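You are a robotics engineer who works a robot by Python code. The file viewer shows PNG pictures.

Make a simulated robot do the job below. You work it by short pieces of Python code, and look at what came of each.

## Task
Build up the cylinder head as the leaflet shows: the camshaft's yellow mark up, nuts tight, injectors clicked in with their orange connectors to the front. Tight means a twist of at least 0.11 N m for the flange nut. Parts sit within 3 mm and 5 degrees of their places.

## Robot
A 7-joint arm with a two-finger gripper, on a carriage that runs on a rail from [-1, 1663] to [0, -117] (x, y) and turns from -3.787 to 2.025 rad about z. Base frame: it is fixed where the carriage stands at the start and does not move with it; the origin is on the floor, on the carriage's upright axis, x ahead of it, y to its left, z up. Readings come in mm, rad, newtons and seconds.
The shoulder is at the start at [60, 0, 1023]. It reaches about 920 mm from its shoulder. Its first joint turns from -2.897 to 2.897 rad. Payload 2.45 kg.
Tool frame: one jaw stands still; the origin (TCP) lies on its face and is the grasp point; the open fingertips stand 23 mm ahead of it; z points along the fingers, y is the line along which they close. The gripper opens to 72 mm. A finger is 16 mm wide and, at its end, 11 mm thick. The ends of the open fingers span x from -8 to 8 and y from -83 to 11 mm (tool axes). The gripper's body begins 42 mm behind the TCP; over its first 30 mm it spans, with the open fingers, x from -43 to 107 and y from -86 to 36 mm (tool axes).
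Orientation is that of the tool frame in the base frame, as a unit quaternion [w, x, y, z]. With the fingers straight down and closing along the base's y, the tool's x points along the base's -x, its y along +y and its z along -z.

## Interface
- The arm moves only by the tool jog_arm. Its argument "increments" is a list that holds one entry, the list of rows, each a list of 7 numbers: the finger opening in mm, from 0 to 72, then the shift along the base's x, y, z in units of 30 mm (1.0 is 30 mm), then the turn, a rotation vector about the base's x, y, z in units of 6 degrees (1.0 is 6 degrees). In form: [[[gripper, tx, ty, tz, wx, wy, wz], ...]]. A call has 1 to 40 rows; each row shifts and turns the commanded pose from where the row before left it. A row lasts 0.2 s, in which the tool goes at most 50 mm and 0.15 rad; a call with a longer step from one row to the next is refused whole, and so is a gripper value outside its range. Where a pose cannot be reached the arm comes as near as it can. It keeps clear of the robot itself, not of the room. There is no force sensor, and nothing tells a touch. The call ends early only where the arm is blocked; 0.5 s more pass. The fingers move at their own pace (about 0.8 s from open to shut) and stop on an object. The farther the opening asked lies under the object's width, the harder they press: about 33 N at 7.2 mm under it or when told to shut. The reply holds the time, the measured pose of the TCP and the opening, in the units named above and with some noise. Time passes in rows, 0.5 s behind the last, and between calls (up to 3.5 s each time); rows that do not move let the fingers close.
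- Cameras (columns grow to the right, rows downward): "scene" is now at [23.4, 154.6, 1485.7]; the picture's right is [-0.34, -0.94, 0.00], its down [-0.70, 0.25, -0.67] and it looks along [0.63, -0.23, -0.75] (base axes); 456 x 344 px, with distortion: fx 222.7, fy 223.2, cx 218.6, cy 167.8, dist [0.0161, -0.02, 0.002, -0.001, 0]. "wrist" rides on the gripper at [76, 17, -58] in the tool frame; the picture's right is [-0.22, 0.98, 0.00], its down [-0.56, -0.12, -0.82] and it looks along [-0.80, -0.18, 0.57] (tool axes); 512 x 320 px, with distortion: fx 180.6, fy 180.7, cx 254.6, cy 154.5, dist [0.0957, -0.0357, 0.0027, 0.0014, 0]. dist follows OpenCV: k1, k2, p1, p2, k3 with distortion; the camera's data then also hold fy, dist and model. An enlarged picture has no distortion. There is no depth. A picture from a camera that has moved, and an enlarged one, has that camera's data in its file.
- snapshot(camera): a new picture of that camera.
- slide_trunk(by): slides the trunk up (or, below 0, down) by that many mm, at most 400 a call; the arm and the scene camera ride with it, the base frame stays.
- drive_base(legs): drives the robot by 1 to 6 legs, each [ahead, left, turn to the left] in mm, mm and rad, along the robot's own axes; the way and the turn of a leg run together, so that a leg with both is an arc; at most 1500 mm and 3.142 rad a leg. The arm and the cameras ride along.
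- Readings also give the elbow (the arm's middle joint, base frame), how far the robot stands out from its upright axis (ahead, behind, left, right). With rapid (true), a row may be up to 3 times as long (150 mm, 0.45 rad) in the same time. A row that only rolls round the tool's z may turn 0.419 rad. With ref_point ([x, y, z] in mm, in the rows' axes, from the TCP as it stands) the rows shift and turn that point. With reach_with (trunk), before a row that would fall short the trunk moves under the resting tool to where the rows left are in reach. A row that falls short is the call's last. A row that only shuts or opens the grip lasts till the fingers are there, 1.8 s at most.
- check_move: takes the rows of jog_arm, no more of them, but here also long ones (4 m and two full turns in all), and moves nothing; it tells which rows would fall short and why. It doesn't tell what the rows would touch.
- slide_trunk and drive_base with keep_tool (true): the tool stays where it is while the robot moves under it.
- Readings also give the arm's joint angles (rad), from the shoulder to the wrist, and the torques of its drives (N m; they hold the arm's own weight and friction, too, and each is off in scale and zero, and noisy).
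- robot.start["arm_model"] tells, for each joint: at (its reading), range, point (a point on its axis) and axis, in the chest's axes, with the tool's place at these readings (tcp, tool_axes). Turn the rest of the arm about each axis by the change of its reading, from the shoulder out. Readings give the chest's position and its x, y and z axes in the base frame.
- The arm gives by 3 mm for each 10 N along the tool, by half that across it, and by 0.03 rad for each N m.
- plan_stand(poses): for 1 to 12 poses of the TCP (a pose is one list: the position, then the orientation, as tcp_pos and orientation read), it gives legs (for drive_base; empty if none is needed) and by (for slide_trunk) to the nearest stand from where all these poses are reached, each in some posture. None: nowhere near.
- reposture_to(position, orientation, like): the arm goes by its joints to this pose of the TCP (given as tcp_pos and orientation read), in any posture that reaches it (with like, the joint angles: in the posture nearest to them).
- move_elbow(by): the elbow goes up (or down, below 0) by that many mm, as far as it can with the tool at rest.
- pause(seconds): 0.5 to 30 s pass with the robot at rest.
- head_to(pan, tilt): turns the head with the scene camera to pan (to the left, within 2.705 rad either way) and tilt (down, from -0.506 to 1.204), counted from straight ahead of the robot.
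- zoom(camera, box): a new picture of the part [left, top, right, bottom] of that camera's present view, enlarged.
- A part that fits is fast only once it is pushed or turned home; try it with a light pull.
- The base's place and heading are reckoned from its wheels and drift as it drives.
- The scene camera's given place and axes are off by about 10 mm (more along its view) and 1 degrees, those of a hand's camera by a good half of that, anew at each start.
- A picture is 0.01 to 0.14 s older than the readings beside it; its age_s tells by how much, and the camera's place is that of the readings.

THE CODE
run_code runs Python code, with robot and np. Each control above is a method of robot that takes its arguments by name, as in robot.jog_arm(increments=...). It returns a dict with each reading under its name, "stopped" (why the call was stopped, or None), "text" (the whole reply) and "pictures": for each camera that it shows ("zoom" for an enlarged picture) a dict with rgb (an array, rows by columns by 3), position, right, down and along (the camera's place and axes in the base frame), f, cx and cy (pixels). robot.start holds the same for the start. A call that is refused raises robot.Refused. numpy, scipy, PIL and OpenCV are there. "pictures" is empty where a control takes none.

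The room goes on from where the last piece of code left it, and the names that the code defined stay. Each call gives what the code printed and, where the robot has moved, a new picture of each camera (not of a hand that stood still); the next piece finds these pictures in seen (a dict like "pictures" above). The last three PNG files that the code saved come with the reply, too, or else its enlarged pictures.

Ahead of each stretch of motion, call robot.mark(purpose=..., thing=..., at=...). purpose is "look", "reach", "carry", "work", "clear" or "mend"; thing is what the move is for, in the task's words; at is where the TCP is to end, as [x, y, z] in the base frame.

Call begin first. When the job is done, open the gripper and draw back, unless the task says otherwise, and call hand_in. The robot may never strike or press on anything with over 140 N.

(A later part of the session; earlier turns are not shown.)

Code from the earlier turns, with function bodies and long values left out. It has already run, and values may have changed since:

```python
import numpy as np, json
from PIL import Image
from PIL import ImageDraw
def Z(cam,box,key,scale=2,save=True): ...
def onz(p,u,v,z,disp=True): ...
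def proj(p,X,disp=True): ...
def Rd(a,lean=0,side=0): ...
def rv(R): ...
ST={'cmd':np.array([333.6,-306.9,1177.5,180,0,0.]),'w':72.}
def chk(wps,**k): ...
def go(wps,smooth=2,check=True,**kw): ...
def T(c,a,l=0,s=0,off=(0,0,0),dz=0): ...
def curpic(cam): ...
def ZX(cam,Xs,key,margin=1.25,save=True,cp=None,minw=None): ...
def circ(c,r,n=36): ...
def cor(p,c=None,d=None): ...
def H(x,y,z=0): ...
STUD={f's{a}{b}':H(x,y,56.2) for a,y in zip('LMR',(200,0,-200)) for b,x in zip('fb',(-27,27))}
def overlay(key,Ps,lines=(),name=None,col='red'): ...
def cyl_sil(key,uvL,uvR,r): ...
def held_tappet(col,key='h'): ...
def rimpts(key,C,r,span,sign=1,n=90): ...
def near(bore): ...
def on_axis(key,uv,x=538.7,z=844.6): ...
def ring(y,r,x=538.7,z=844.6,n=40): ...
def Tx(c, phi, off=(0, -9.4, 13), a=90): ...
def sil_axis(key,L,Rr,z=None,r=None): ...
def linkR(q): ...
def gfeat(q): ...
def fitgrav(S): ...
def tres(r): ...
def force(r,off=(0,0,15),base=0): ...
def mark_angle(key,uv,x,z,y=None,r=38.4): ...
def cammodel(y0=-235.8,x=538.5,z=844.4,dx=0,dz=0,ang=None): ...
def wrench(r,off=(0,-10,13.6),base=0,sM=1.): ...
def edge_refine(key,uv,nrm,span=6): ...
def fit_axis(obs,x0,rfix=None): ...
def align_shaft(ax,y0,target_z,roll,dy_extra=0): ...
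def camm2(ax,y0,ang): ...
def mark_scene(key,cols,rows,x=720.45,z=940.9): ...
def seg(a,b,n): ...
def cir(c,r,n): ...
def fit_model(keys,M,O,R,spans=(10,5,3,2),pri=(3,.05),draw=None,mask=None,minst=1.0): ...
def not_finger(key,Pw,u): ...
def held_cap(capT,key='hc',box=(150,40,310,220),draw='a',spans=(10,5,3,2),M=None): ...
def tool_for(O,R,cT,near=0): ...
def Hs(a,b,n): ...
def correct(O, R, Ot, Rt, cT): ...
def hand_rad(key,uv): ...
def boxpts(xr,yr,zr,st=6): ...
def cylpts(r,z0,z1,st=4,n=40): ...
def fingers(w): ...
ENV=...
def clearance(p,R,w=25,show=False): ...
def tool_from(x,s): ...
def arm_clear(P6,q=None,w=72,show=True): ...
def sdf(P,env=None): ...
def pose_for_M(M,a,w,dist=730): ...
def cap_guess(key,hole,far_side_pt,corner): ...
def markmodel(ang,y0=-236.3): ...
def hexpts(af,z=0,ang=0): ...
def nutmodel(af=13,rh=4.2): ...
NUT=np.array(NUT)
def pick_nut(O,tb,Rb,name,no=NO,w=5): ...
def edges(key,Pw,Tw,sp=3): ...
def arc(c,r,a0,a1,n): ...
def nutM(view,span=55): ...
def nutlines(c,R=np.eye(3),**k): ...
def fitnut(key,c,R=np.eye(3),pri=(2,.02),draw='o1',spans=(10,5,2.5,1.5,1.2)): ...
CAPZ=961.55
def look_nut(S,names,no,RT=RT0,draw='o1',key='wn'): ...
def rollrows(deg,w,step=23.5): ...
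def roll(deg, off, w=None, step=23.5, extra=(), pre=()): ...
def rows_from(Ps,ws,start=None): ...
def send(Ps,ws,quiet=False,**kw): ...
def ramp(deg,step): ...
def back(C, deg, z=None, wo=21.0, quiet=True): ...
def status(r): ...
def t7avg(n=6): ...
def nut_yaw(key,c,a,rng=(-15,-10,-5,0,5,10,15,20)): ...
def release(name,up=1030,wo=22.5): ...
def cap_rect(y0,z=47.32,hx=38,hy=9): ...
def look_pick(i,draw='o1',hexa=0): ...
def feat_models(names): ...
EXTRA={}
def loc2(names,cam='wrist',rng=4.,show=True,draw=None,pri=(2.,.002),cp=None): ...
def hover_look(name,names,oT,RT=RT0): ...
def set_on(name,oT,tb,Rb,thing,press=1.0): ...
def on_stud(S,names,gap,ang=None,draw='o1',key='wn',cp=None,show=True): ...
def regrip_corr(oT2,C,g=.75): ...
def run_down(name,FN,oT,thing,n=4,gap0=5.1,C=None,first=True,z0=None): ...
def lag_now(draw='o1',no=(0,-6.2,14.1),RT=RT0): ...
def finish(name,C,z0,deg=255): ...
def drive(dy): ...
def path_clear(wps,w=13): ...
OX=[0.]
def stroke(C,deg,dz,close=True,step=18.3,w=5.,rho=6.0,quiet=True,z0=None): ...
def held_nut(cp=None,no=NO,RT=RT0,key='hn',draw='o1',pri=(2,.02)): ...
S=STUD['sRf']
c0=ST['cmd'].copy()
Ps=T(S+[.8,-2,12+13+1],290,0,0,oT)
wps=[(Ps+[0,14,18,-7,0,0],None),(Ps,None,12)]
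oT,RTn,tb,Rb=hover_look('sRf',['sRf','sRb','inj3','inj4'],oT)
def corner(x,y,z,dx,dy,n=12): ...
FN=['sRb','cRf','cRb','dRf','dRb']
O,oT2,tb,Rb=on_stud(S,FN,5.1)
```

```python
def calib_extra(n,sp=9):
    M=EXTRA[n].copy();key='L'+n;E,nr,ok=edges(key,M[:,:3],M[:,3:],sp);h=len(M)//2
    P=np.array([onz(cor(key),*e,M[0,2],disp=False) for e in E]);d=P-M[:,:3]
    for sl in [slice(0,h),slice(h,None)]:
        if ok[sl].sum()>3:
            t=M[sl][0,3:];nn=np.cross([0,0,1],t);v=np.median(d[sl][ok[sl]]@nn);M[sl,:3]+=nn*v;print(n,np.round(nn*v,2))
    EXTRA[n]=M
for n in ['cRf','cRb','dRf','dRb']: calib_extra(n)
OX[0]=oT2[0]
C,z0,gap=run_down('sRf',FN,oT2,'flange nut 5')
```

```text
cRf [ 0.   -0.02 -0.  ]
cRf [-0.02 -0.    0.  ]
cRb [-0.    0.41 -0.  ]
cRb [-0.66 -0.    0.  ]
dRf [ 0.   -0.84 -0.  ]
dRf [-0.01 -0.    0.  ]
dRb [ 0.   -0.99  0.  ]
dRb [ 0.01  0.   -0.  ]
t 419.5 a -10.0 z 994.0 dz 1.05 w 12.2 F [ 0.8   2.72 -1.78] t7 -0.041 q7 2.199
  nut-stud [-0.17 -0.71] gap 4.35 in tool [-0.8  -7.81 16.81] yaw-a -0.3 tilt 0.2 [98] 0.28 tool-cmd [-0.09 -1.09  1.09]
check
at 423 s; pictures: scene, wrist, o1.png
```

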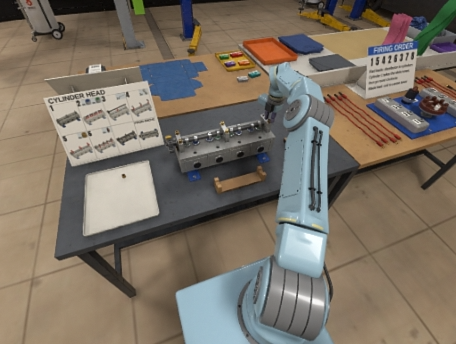

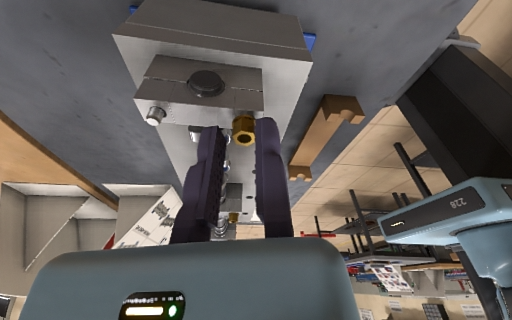

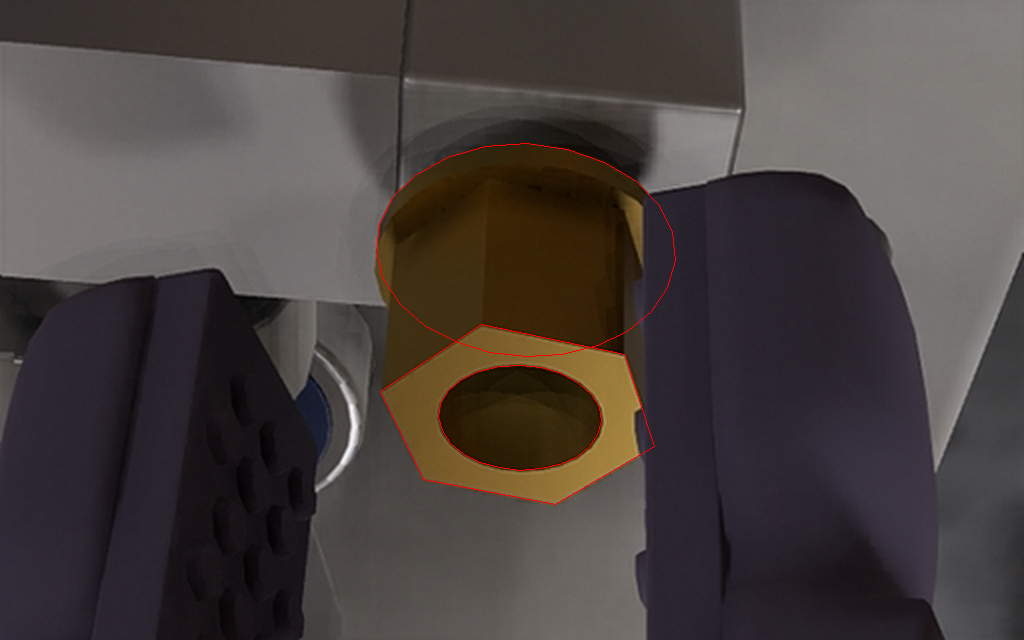

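```python
C,z0=regrip_corr(np.array([-0.8,-7.81,16.81]),C,.85)
C,z0,gap=run_down('sRf',FN,oT2,'flange nut 5',n=3,gap0=4.3,C=C,first=False,z0=z0)
```

```text
t 427.6 a -10.0 z 993.6 dz 3.4 w 11.9 F [ 3.06 -2.24  5.27] t7 0.028 q7 2.267
  nut-stud [-0.2  -0.65] gap 3.31 in tool [ 0.53 -7.34 13.27] yaw-a 0.8 tilt 0.2 [94] 0.27 tool-cmd [-0.37 -0.45 -0.13]
t 435.9 a -10.0 z 989.8 dz 0.02 w 12.0 F [-1.5   0.03  0.54] t7 0.039 q7 2.403
  nut-stud [-0.25 -0.72] gap 2.31 in tool [ 0.27 -6.75 13.5 ] yaw-a 0.9 tilt 0.3 [91] 0.26 tool-cmd [-0.03 -0.25 -0.51]
t 444.0 a -10.0 z 988.4 dz -0.79 w 11.9 F [-3.7   1.08  0.48] t7 0.019 q7 2.47
  nut-stud [-0.22 -0.7 ] gap 1.21 in tool [ 0.6  -7.11 12.99] yaw-a 0.4 tilt 0.2 [92] 0.3 tool-cmd [-0.2   0.31 -1.51]
at 448 s; pictures: scene, wrist, o1.png
```

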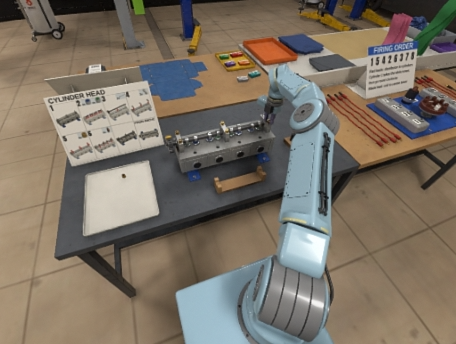

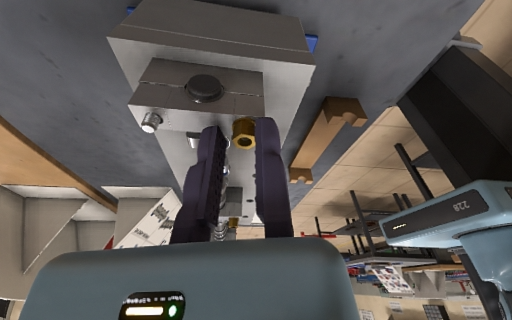

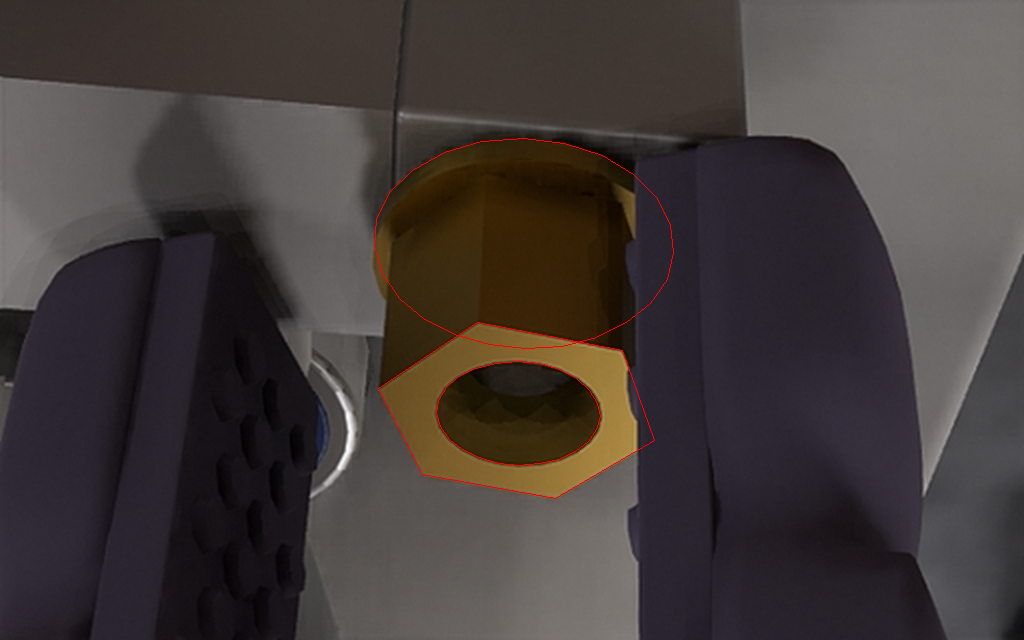

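```python
r=finish('sRf',C,z0,264);print(r['joint angles'],r['elbow'])
```

```text
t 452.0 a 26.0 z 988.7 dz -0.47 w 12.3 F [ 3.29 -0.3  -0.16] t7 0.248 q7 1.866
  lag (np.float64(3.7), np.float64(30.10262676186674), [80], 0.35)
t 452.7 a 18.0 z 989.4 dz 0.23 w 13.3 F [-0.04 -0.35  0.12] t7 0.239 q7 1.988
  lag (np.float64(12.8), np.float64(31.393740237365286), [85], 0.31)
[0.585, 1.22, 0.394, 0.623, -0.857, 1.606, 1.988] [397.0, -316.8, 1211.7]
at 453 s; pictures: scene, wrist, o1.png
```

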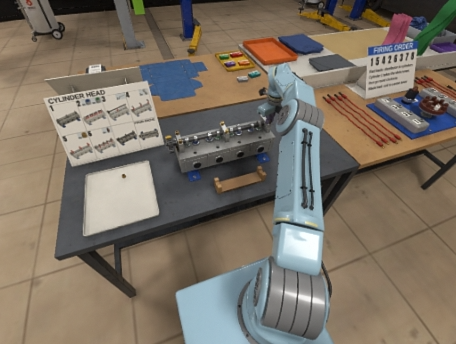

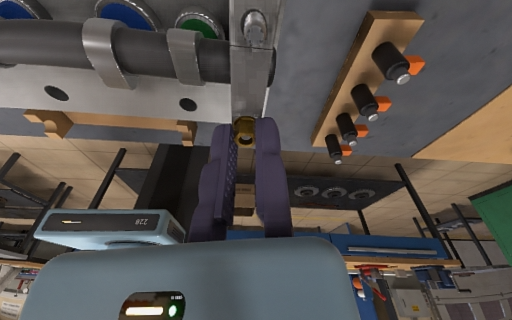

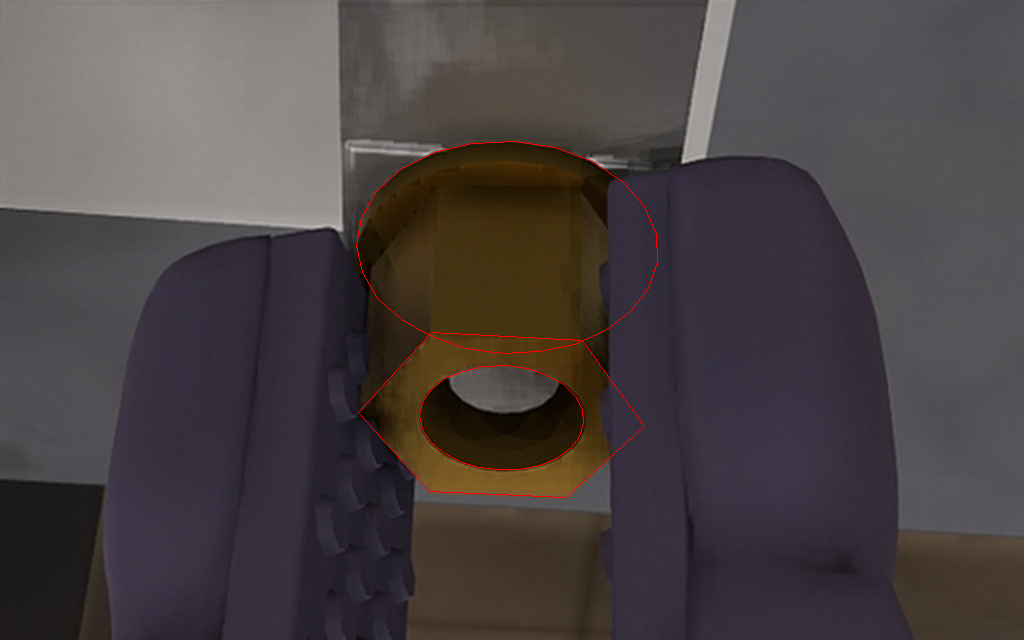

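```python
cp=loc2(['sRb','inj4','inj3'])
Z('wrist',[290,10,500,180],'w51inj');Z('wrist',[355,35,455,98],'w51a');Z('wrist',[310,90,410,172],'w51b',save=False)
Z('scene',[270,105,346,162],'s51',save=False)
q0=np.array(r['joint angles']);ch=np.array(r['chest position']);print(ch)
SB=STUD['sRb']
for lam in [-22,-25,-28,-32]:
    out=[]
    for a in [225,215,205,185,155,125,105,95,85]:
        P=T(np.r_[SB[:2],978.6],a,lam,0,(0,-6,16.5));wc=P[:3]-181.6*Rd(*P[3:])[:,2];out.append(round(np.linalg.norm(wc-ch-[60,0,0]),1))
    print(lam,out)
```

```text
loc2 [ 1.43  1.03 -0.99] [-0.12  0.15  0.08] {'sRb': (20, 48), 'inj4': (47, 48), 'inj3': (45, 48)}
[   0.4 -112.7 1102.4]
-22 [np.float64(734.7), np.float64(722.9), np.float64(712.3), np.float64(696.1), np.float64(688.3), np.float64(702.3), np.float64(721.7), np.float64(733.4), np.float64(745.8)]
-25 [np.float64(732.0), np.float64(718.6), np.float64(706.5), np.float64(687.8), np.float64(678.5), np.float64(694.1), np.float64(715.9), np.float64(729.1), np.float64(743.2)]
-28 [np.float64(729.5), np.float64(714.5), np.float64(700.9), np.float64(679.7), np.float64(668.9), np.float64(686.1), np.float64(710.3), np.float64(725.0), np.float64(740.7)]
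-32 [np.float64(726.5), np.float64(709.3), np.float64(693.7), np.float64(669.3), np.float64(656.4), np.float64(675.7), np.float64(703.2), np.float64(719.9), np.float64(737.6)]
at 453 s; pictures: w51inj.png, w51a.png
```

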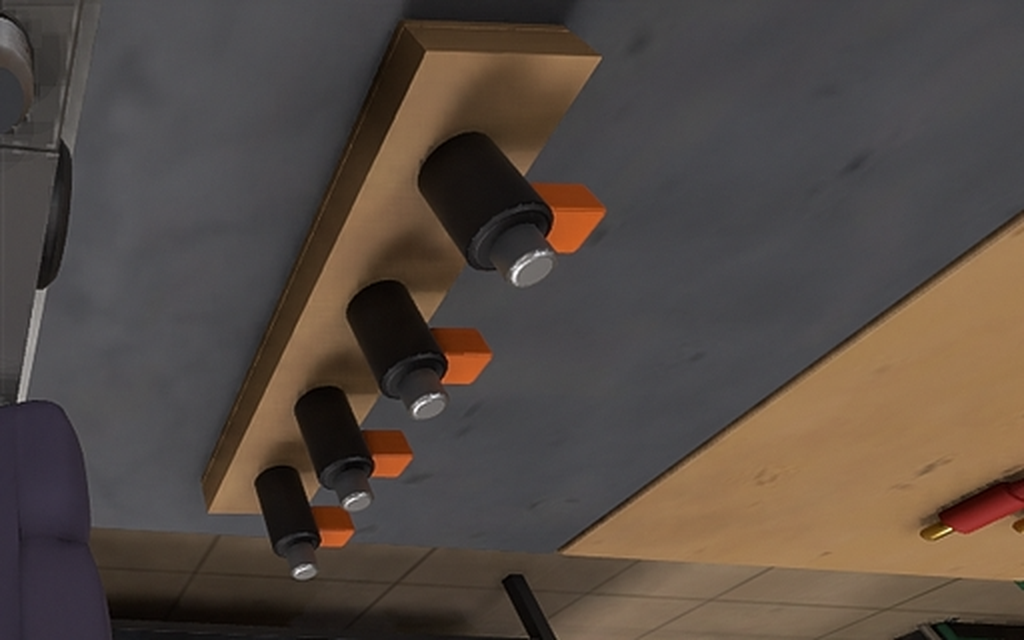

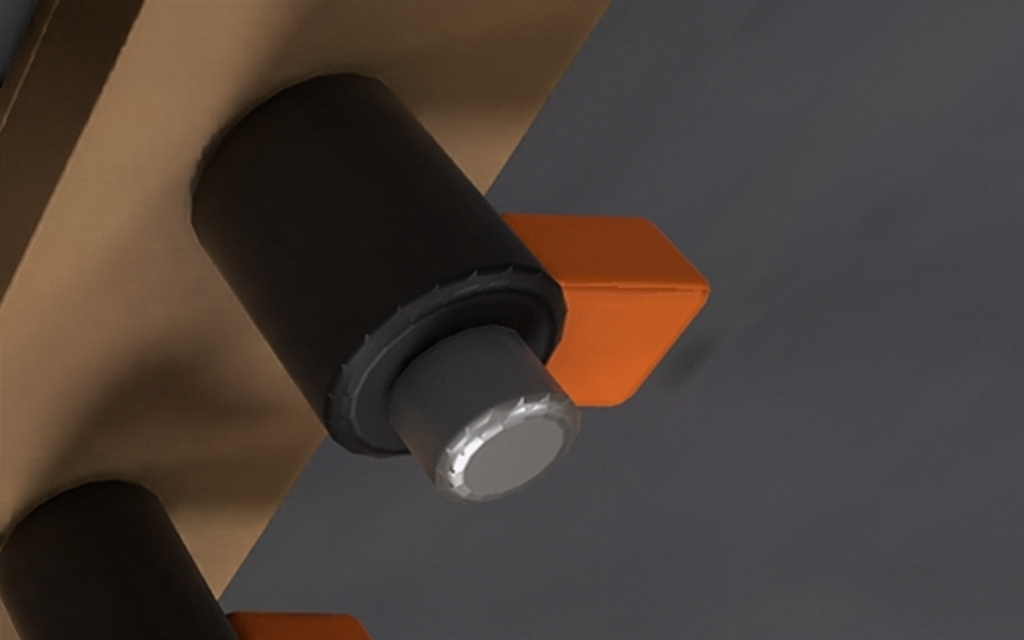

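```python
ENV['pedR']=((683,759),(-445,-427),(914,974));ENV['pedM']=((683,759),(-245,-227),(914,974));ENV['pedL']=((683,759),(-45,-27),(914,974))
wps=release('flange nut 5')
r=go(wps+[(wps[-1][0]+[0,0,16,0,0,0],22.5,20)],smooth=1)
LAM=-28.;NL=np.array([1.,-6.,16.5]);RTL=Rd(0,LAM).T
Pn=T(NUT[3]+[0,0,1],180,LAM,0,NL+[0,-3.1,0]);c0=ST['cmd'].copy()
robot.mark(purpose='reach',thing='flange nut 6',at=[float(x) for x in Pn[:3]])
wps=[(np.r_[700,-330,1034,42,0,0],22.5),(np.r_[715,-130,1040,85,-4,0],22.5),(np.r_[722,70,1036,130,-15,0],22.5),(np.r_[Pn[0],Pn[1]-20,Pn[2]+85,171,-26,0],22.5),(Pn+[0,0,22,0,0,0],22.5,25)]
print(chk(wps+[(Pn,None)]),path_clear(wps+[(Pn,None)],22.5))
assert min(path_clear(wps,22.5))>15
r=go(wps)
O,tb,Rb=look_pick(3)
```

```text
t 454.1 meas [ 695.5 -444.8 1018.6] [17.95  0.02  0.11] err [-1.41  0.45 -0.57 -0.05  0.02  0.11] w 22.0 stop None
   q [0.569, 1.208, 0.37, 0.55, -0.866, 1.703, 1.93] tau [1.07, -29.58, 1.47, -7.97, 0.03, 0.07, 0.03] chest [0.4, -112.7, 1102.4]
('every row is in reach', 27) [23.7, 38.7, 32.6, 36.1, 30.2, 8.2]
t 459.7 meas [723.2 233.3 852.3] [180.32 -28.13   0.32] err [-0.24  0.2  -0.94  0.32 -0.13  0.32] w 22.0 stop None
   q [-0.3, 1.335, 0.588, 0.993, -1.503, 0.876, 1.033] tau [0.65, -29.3, 4.06, -6.11, -0.44, -0.08, -0.09] chest [0.4, -112.8, 1101.9]
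nut [729.62 225.63 816.12] [-0.24  0.1   0.18] [104] 0.08 in tool [11.08 -9.06 34.94]
at 460 s; pictures: scene, wrist, o1.png
```

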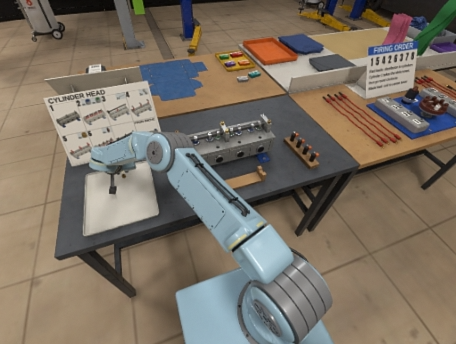

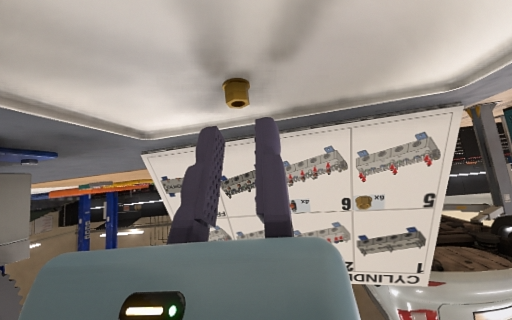

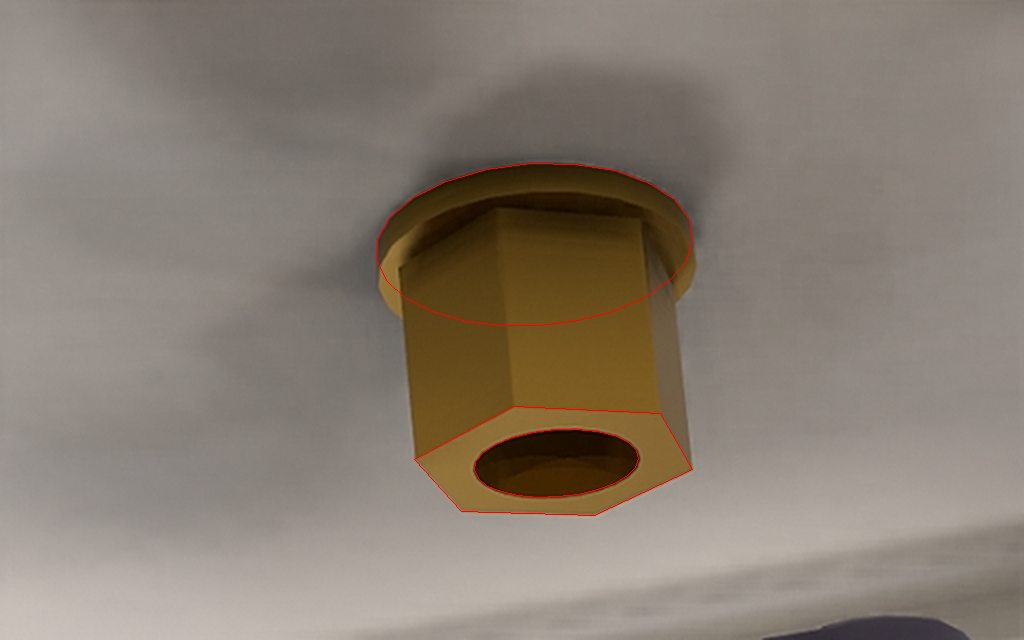

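```python
r=pick_nut(O,tb,Rb,'flange nut 6',no=NL+[0,-.3,-.2])
print(force(r))
oT,RTn=held_nut(None,NL,RTL);print(np.degrees(rv(RTn@RTL.T)))
```

```text
t 461.9 meas [722.3 229.1 829.9] [180.19 -28.13   0.28] err [-1.01 -1.29 -2.17  0.19 -0.13  0.28] w 12.0 stop None
   q [-0.305, 1.367, 0.571, 0.986, -1.511, 0.846, 1.063] tau [1.36, -30.13, 3.91, -6.09, -0.44, -0.22, -0.06] chest [0.4, -112.8, 1101.9]
(array([-0.15, -0.34,  0.36]), 2.1)
nut world [729.53 224.34 814.65] in tool [ 0.52 -5.98 16.49] rot in tool [-0.47 28.12 -0.09] [87] 0.05
[-0.47  0.12  0.02]
at 462 s; pictures: scene, wrist, o1.png
```

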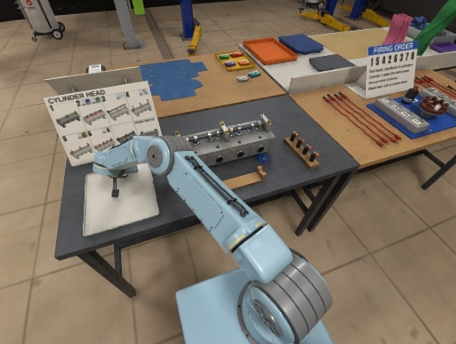

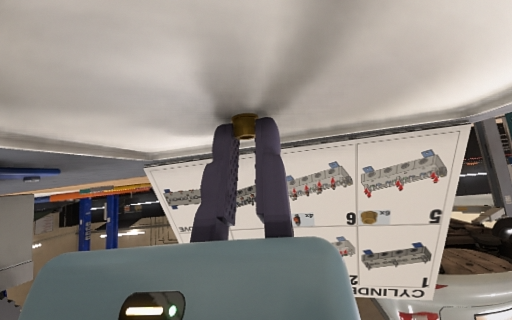

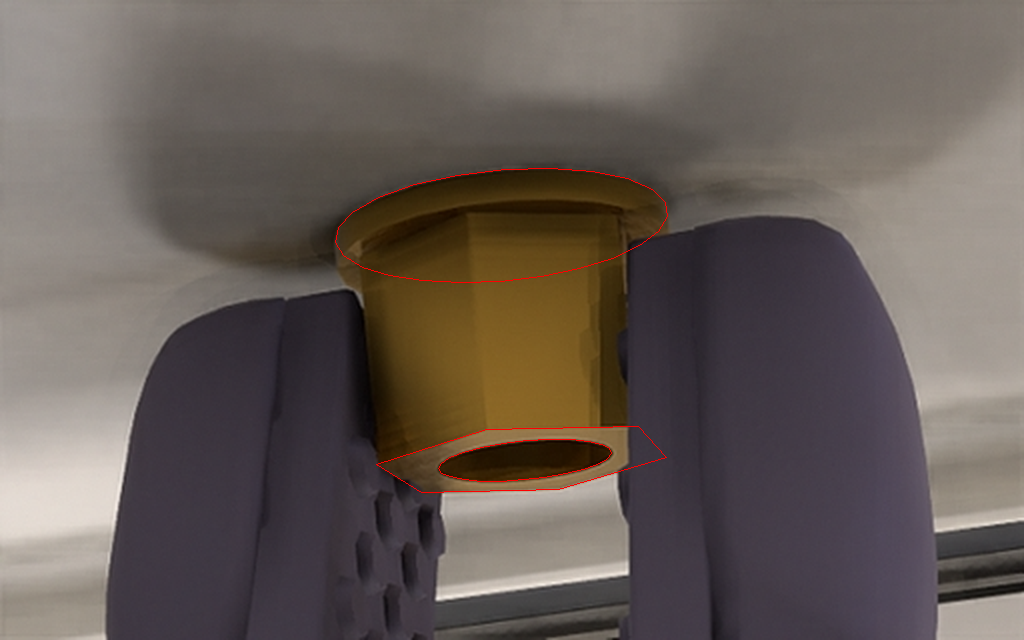

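```python
S=STUD['sRb'];c0=ST['cmd'].copy();Ps=T(S+[0,0,12+13+1],219,LAM,0,oT)
robot.mark(purpose='carry',thing='flange nut 6',at=[float(x) for x in Ps[:3]])
wps=[(c0+[0,0,22,0,0,0],None,14),(np.r_[724,165,965,184,LAM,0],None),(np.r_[725,70,1034,189,LAM,0],None),(np.r_[732,-200,1038,203,LAM,0],None),(Ps+[0,22,19,-2,0,0],None),(Ps,None,12)]
print(path_clear(wps),chk(wps));assert min(path_clear(wps)[1:])>12
r=go(wps)
oT,RTn,tb,Rb=hover_look('sRb',['sRb','NsRf','cRb','dRb'],oT,RTL)
```

```text
[11.2, 42.1, 37.7, 30.3, 32.2, 13.2] ('every row is in reach', 26)
t 467.5 meas [ 738.4 -435.6 1009.1] [218.88 -28.11  -0.02] err [-0.4   0.08 -2.13 -0.12 -0.11 -0.02] w 12.0 stop None
   q [0.785, 1.349, 1.08, 0.59, -1.04, 1.454, -1.454] tau [0.76, -30.95, 4.71, -3.96, 0.27, -0.24, 0.02] chest [0.4, -112.7, 1102.5]
loc2 [2.98 1.3  1.02] [ 0.07 -0.21  0.02] {'sRb': (27, 48), 'NsRf': (36, 60), 'cRb': (0, 24), 'dRb': (17, 24)}
nut world [ 748.7  -435.66  993.78] in tool [ 0.5  -6.   16.57] rot in tool [-0.27 28.06  0.07] [90] 0.02
tool [ 739.24 -435.59 1008.66] [218.71 -27.95  -0.09] tool-cmd [ 0.45  0.1  -2.57] nut-stud [ 0.48  0.09 23.35]
at 468 s; pictures: scene, wrist, o1.png
```

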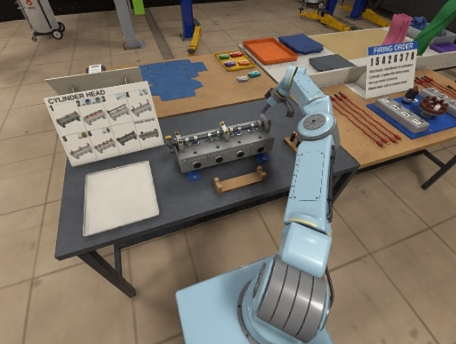

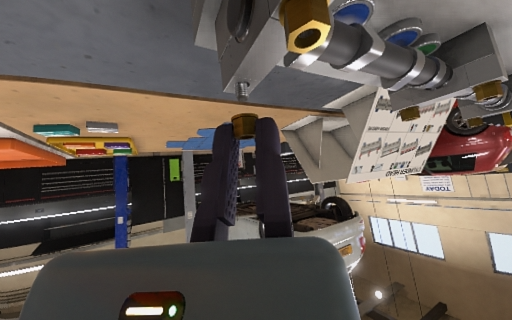

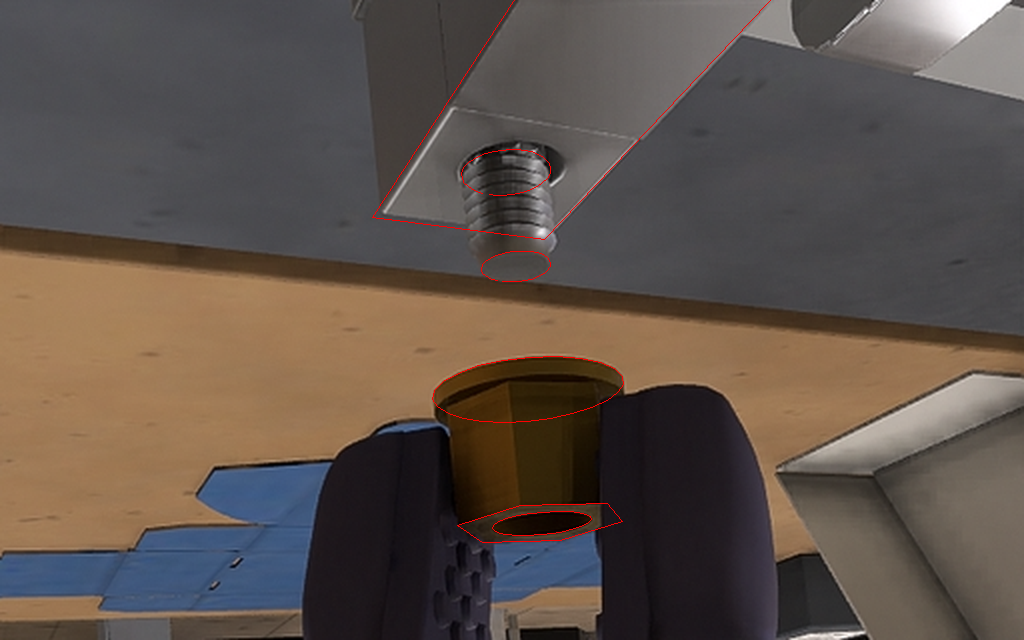

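```python
ZX('scene',np.r_[circ(S,25),circ(S+[0,0,25],14)],'s52',save=False)
p=cor('s52');u=proj(p,S)[0];print(u,p['f'])
I=Image.fromarray(p['rgb']).resize((912*3,p['rgb'].shape[0]*6),Image.BICUBIC);d=ImageDraw.Draw(I)
O=tb+Rb@oT
for L in nutlines(O,Rb@RTn)+[circ(S,3.1),circ(S-[0,0,8.9],4),cap_rect(-200)]:
    d.line([tuple(x) for x in (proj(p,L)+.5)*3-.5],fill='red')
c=(u+.5)*3;I.crop((int(c[0]-450),int(c[1]-350),int(c[0]+450),int(c[1]+350))).save('o2.png')
```

```text
[460.72 368.5 ] 1335.4
at 468 s; pictures: o2.png
```

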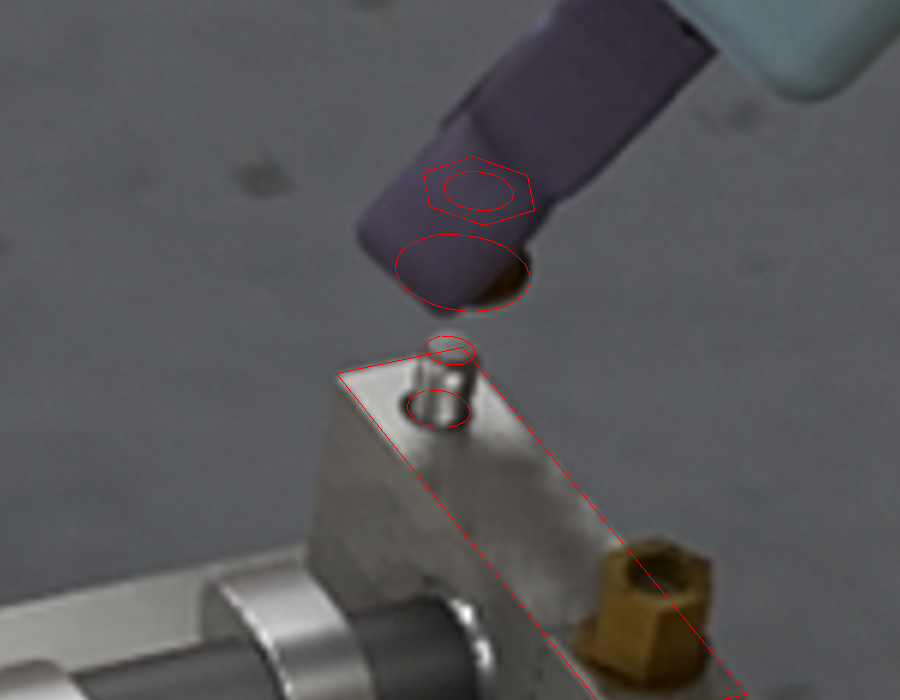

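```python
O=tb+Rb@oT;P=ST['cmd']+[-.3,0,978.6-1.0-O[2],0,0,0]
robot.mark(purpose='carry',thing='flange nut 6',at=[float(x) for x in P[:3]])
r=go([(P+[0,0,7.5,0,0,0],None,5),(P,None,2.6)],smooth=1);status(r)
FN=['NsRf','dRb']
O,oT2,tb,Rb=on_stud(S,FN,5.1)
Z('wrist',[190,70,300,150],'w53')
```

```text
t 469.1 meas [ 736.6 -436.3  993.9] [219.25 -28.14  -0.04] err [-1.9  -0.62 -1.15  0.25 -0.14 -0.04] w 12.0 stop None
   q [0.792, 1.367, 1.079, 0.611, -1.033, 1.421, -1.452] tau [0.98, -30.66, 5.12, -4.22, 0.25, -0.15, 0.0] chest [0.5, -112.7, 1102.5]
t 469.1 a 219.0 z 993.9 dz -1.15 w 12.0 F [-0.01 -0.09  0.53] t7 0.064 q7 -1.452
loc2 [1.67 1.01 0.35] [ 0.05 -0.16 -0.07] {'NsRf': (40, 60), 'dRb': (20, 24)}
  nut-stud [-0.23 -0.24] gap 5.16 in tool [ 0.57 -5.97 16.59] yaw-a -0.1 tilt 0.3 [93] 0.05 tool-cmd [ 0.03 -0.26 -1.5 ]
at 469 s; pictures: scene, wrist, o1.png, w53.png
```

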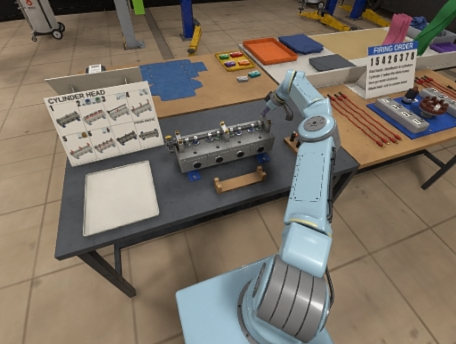

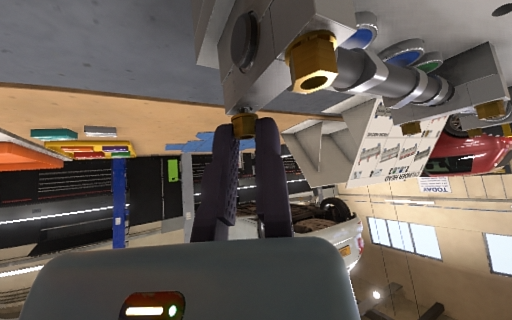

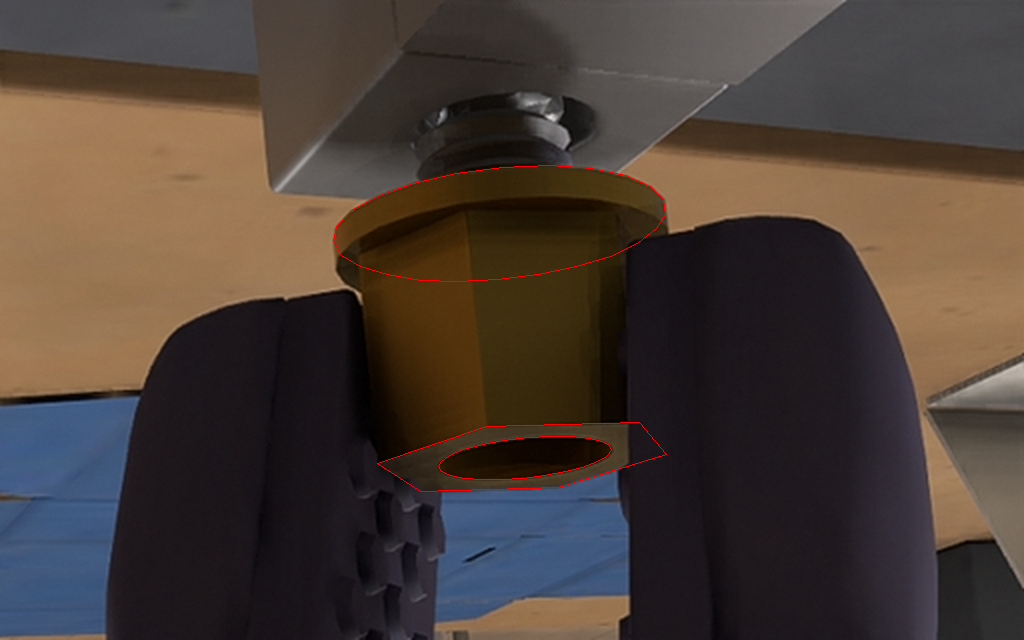

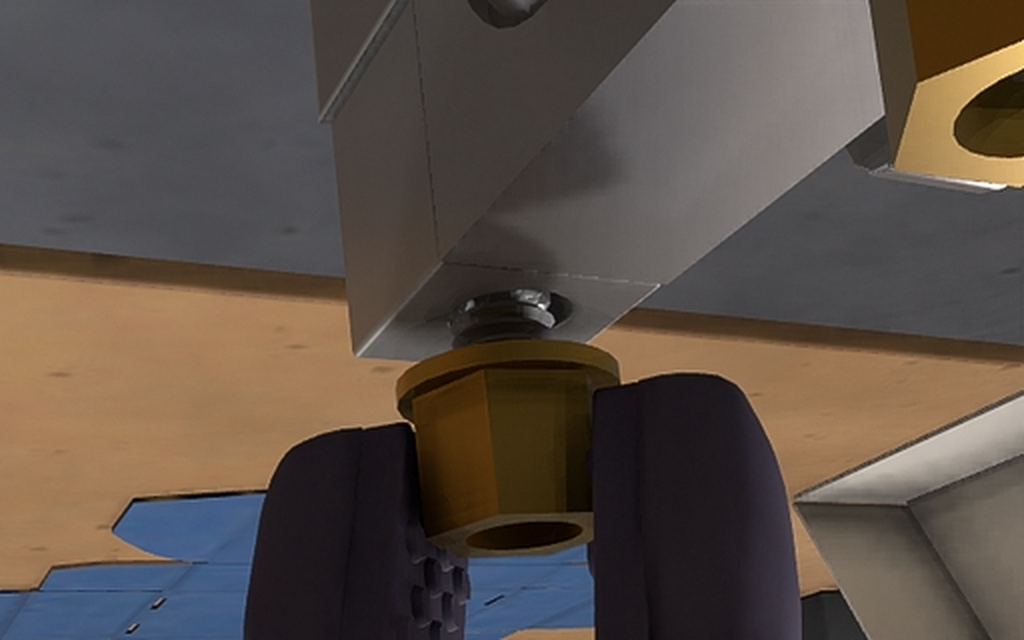

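```python
def ramp2(deg,step=8.45):
    wt=np.array([.6,1,.6]) if abs(deg)>step*1.5 else np.ones(1 if abs(deg)<step else 2)
    while abs(deg)*wt.max()/wt.sum()>step: wt=np.r_[wt[0],1,wt[1:]]
    return np.cumsum(wt)/wt.sum()
def stroke_l(C3,deg,dz,off,close=True,w=5.):
    c0=ST['cmd'].copy();Ps=[]
    if close: P=T(C3,c0[3],LAM,0,off);Ps=[P,P]
    Ps+=[T(C3+[0,0,dz*f],c0[3]-deg*f,LAM,0,off) for f in ramp2(deg)]
    return send(Ps,[w]*len(Ps),True),C3+[0,0,dz]
def back_l(C3,deg,off,wo=22.):
    c0=ST['cmd'].copy();fr=ramp2(deg);rho=np.full(len(fr),wo/2-.2);rho[0]=8.5;rho[-2]=9.3;rho[-1]=7.2
    Ps=[c0]+[T(C3,c0[3]+deg*f,LAM,0,(off[0],-p,off[2])) for f,p in zip(fr,rho)]
    return send(Ps,[wo]*len(Ps),True)
off=np.array([oT2[0],-6,oT2[2]]);C3=ST['cmd'][:3]+Rd(*ST['cmd'][3:])@off
robot.mark(purpose='work',thing='flange nut 6',at=[float(x) for x in T(C3-[0,0,5],135,LAM,0,off)[:3]])
r,C3=stroke_l(C3,120,-.6,off,close=False);status(r);print(r['joint angles'])
oT3,RTn=held_nut(None,off,RTL,draw='o2')
r=back_l(C3+[0,0,.8],120,off);C3=C3+[0,0,.8];status(r);print(r['joint angles'])
O,oT2,tb,Rb=on_stud(S,FN,4.7)
```

```text
t 472.6 a 99.0 z 993.7 dz -0.75 w 12.0 F [-0.19  0.4  -1.1 ] t7 0.035 q7 0.979
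[0.429, 1.237, 0.38, 0.63, -1.269, 1.396, 0.979]
nut world [ 748.35 -434.2   978.67] in tool [ 0.78 -5.94 16.56] rot in tool [ 0.08 28.26 -0.11] [83] 0.05
t 477.4 a 219.0 z 995.1 dz -0.15 w 21.8 F [-0.31 -0.28  0.57] t7 0.013 q7 -1.442
[0.794, 1.365, 1.084, 0.616, -1.045, 1.421, -1.442]
loc2 [1.42 1.42 0.11] [-0.03 -0.1  -0.07] {'NsRf': (41, 60), 'dRb': (20, 24)}
  nut-stud [-0.22 -0.32] gap 4.76 in tool [ 1.68 -6.64 17.36] yaw-a 0.2 tilt 0.2 [102] 0.06 tool-cmd [ 0.91 -0.29 -0.88]
at 477 s; pictures: scene, wrist, o2.png, o1.png
```

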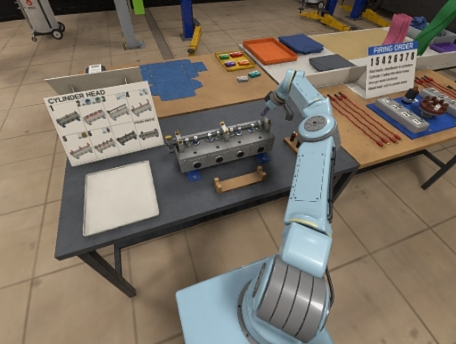

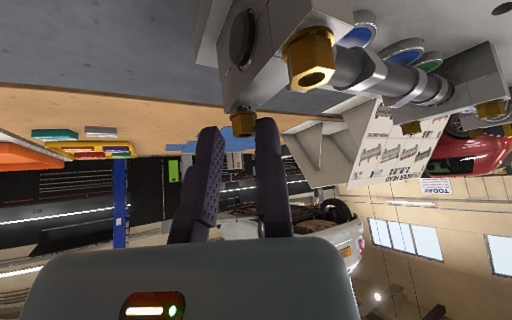

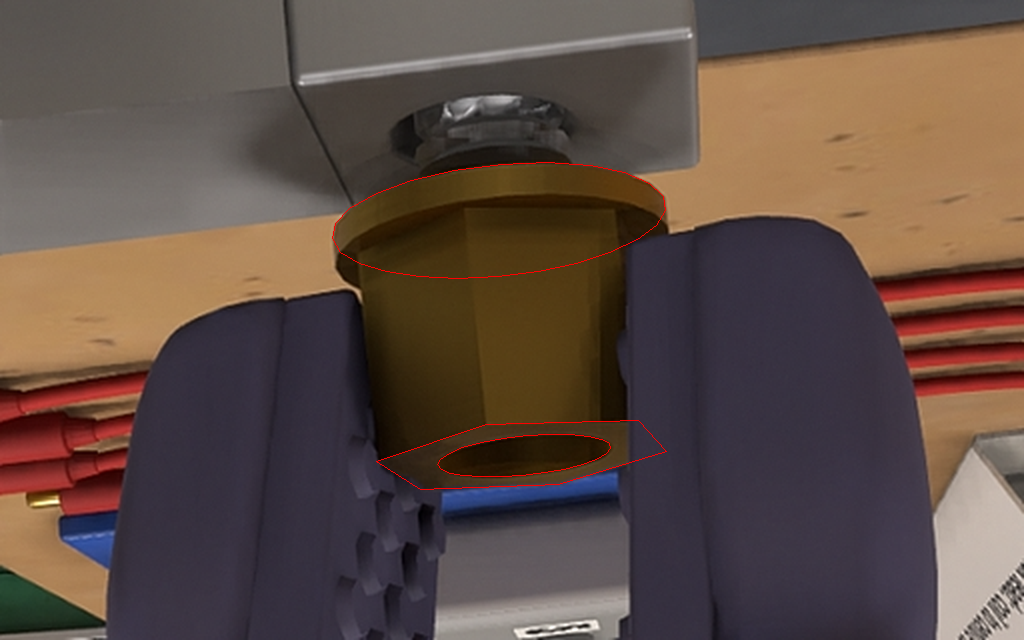

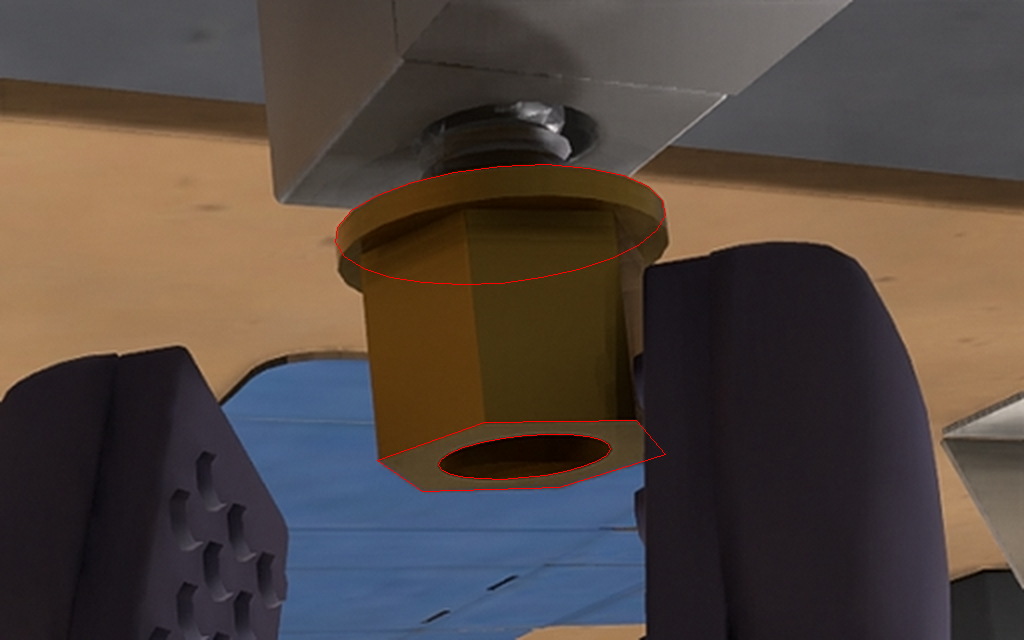

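```python
off=np.array([.8,-6,16.5]);NS=1
def cycles(n,C3,oT2,gap):
    global NS
    for k in range(n):
        C3=C3+.7*Rd(*ST['cmd'][3:])@(oT2-[off[0],-7.2,off[2]])
        r,C3=stroke_l(C3,120,-.417,off);NS+=1;status(r)
        if r['stopped'] or abs(tres(r)[6])>.22 or not 11.2<r['width']<12.9 or np.linalg.norm(force(r)[0])>12: print('unexpected');break
        r=back_l(C3,120,off);gap-=.417
        O,oT2,tb,Rb=on_stud(S,FN,gap,show=False)
        if r['stopped'] or np.linalg.norm(oT2-[off[0],-7.2,off[2]])>2.8 or abs(O[2]-11.95-CAPZ-gap)>.5: print('check');break
    return C3,oT2,gap
C3,oT2,gap=cycles(5,C3,oT2,4.75);print(NS,gap)
```

```text
t 481.3 a 99.0 z 993.8 dz -0.24 w 11.9 F [ 0.12  2.69 -1.35] t7 0.034 q7 0.967
  nut-stud [-0.45 -0.41] gap 4.44 in tool [ 1.82 -7.24 17.23] yaw-a -0.1 tilt 0.2 [104] 0.05 tool-cmd [ 0.64 -0.09 -0.07]
t 489.4 a 99.0 z 994.0 dz 1.16 w 11.8 F [ 0.99  2.35 -1.23] t7 -0.026 q7 0.977
  nut-stud [-0.32 -0.35] gap 3.95 in tool [ 1.53 -7.12 17.08] yaw-a -0.1 tilt 0.2 [104] 0.04 tool-cmd [ 1.01 -0.06  0.4 ]
t 497.5 a 99.0 z 993.2 dz 1.38 w 11.9 F [ 1.2   2.07 -1.41] t7 0.005 q7 0.976
  nut-stud [-0.33 -0.31] gap 3.55 in tool [ 0.75 -6.61 17.07] yaw-a -0.6 tilt 0.2 [100] 0.06 tool-cmd [ 1.01 -0.64  0.61]
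t 506.0 a 99.0 z 992.6 dz 1.53 w 12.1 F [-0.25 -0.2   0.16] t7 0.044 q7 0.969
  nut-stud [-0.34 -0.35] gap 3.13 in tool [ 1.64 -6.33 16.61] yaw-a -0.1 tilt 0.2 [101] 0.04 tool-cmd [ 2.04 -0.82  0.97]
t 514.4 a 99.0 z 992.8 dz 2.49 w 11.9 F [ 1.55  1.06 -1.27] t7 0.014 q7 0.972
  nut-stud [-0.44 -0.4 ] gap 2.76 in tool [ 1.55 -7.25 17.  ] yaw-a -0.2 tilt 0.3 [104] 0.05 tool-cmd [ 1.94 -0.43  1.66]
6 2.665000000000001
at 518 s; pictures: scene, wrist, o1.png
```

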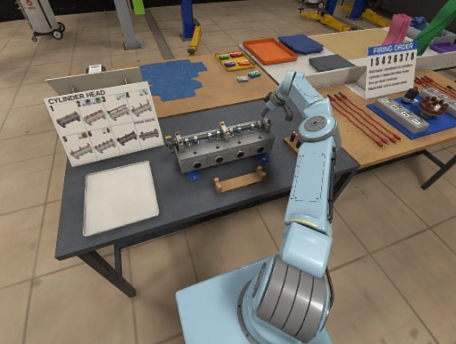

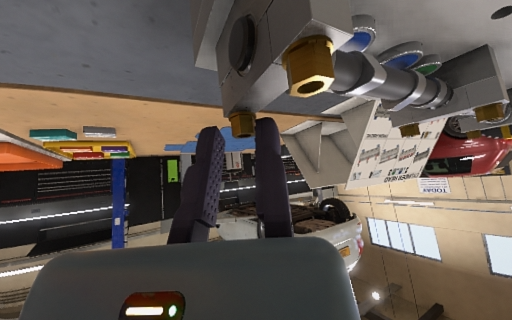

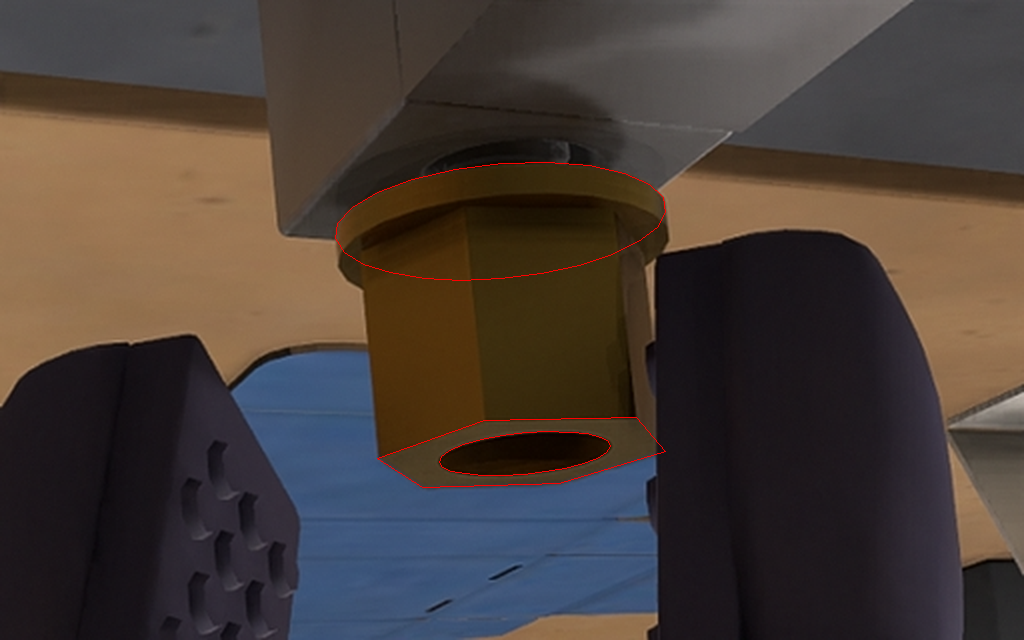

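```python
C3,oT2,gap=cycles(5,C3,oT2,2.74);print(NS,gap)
```

```text
t 522.8 a 99.0 z 991.3 dz 1.97 w 12.0 F [-1.15  0.25 -2.83] t7 0.004 q7 0.97
  nut-stud [-0.43 -0.41] gap 2.34 in tool [ 1.88 -7.22 15.84] yaw-a 0.6 tilt 0.2 [103] 0.04 tool-cmd [2.86 0.33 1.37]
t 531.7 a 99.0 z 990.2 dz 1.23 w 11.8 F [ 1.4   3.02 -4.04] t7 -0.066 q7 0.976
  nut-stud [-0.32 -0.31] gap 1.87 in tool [ 1.1  -6.47 16.84] yaw-a -1.2 tilt 0.2 [100] 0.04 tool-cmd [ 3.18 -0.33  1.75]
t 540.2 a 99.0 z 991.8 dz 3.56 w 12.0 F [ 1.06  3.3  -1.14] t7 0.014 q7 0.976
  nut-stud [-0.33 -0.35] gap 1.48 in tool [ 1.67 -6.97 16.49] yaw-a -0.6 tilt 0.2 [104] 0.04 tool-cmd [ 3.73 -0.02  2.05]
t 548.2 a 99.0 z 992.2 dz 4.66 w 12.1 F [ 1.76  2.61 -4.02] t7 -0.036 q7 0.972
  nut-stud [-0.37 -0.36] gap 1.1 in tool [ 1.25 -8.05 17.6 ] yaw-a -0.6 tilt 0.2 [104] 0.03 tool-cmd [2.87 0.56 3.15]
t 556.2 a 99.0 z 990.1 dz 3.8 w 12.1 F [-3.15  3.09 -1.69] t7 -0.046 q7 0.969
  nut-stud [-0.22 -0.31] gap 0.59 in tool [ 1.79 -6.37 16.76] yaw-a -0.4 tilt 0.1 [101] 0.04 tool-cmd [4.31 0.15 3.41]
11 0.6550000000000002
at 560 s; pictures: scene, wrist, o1.png
```

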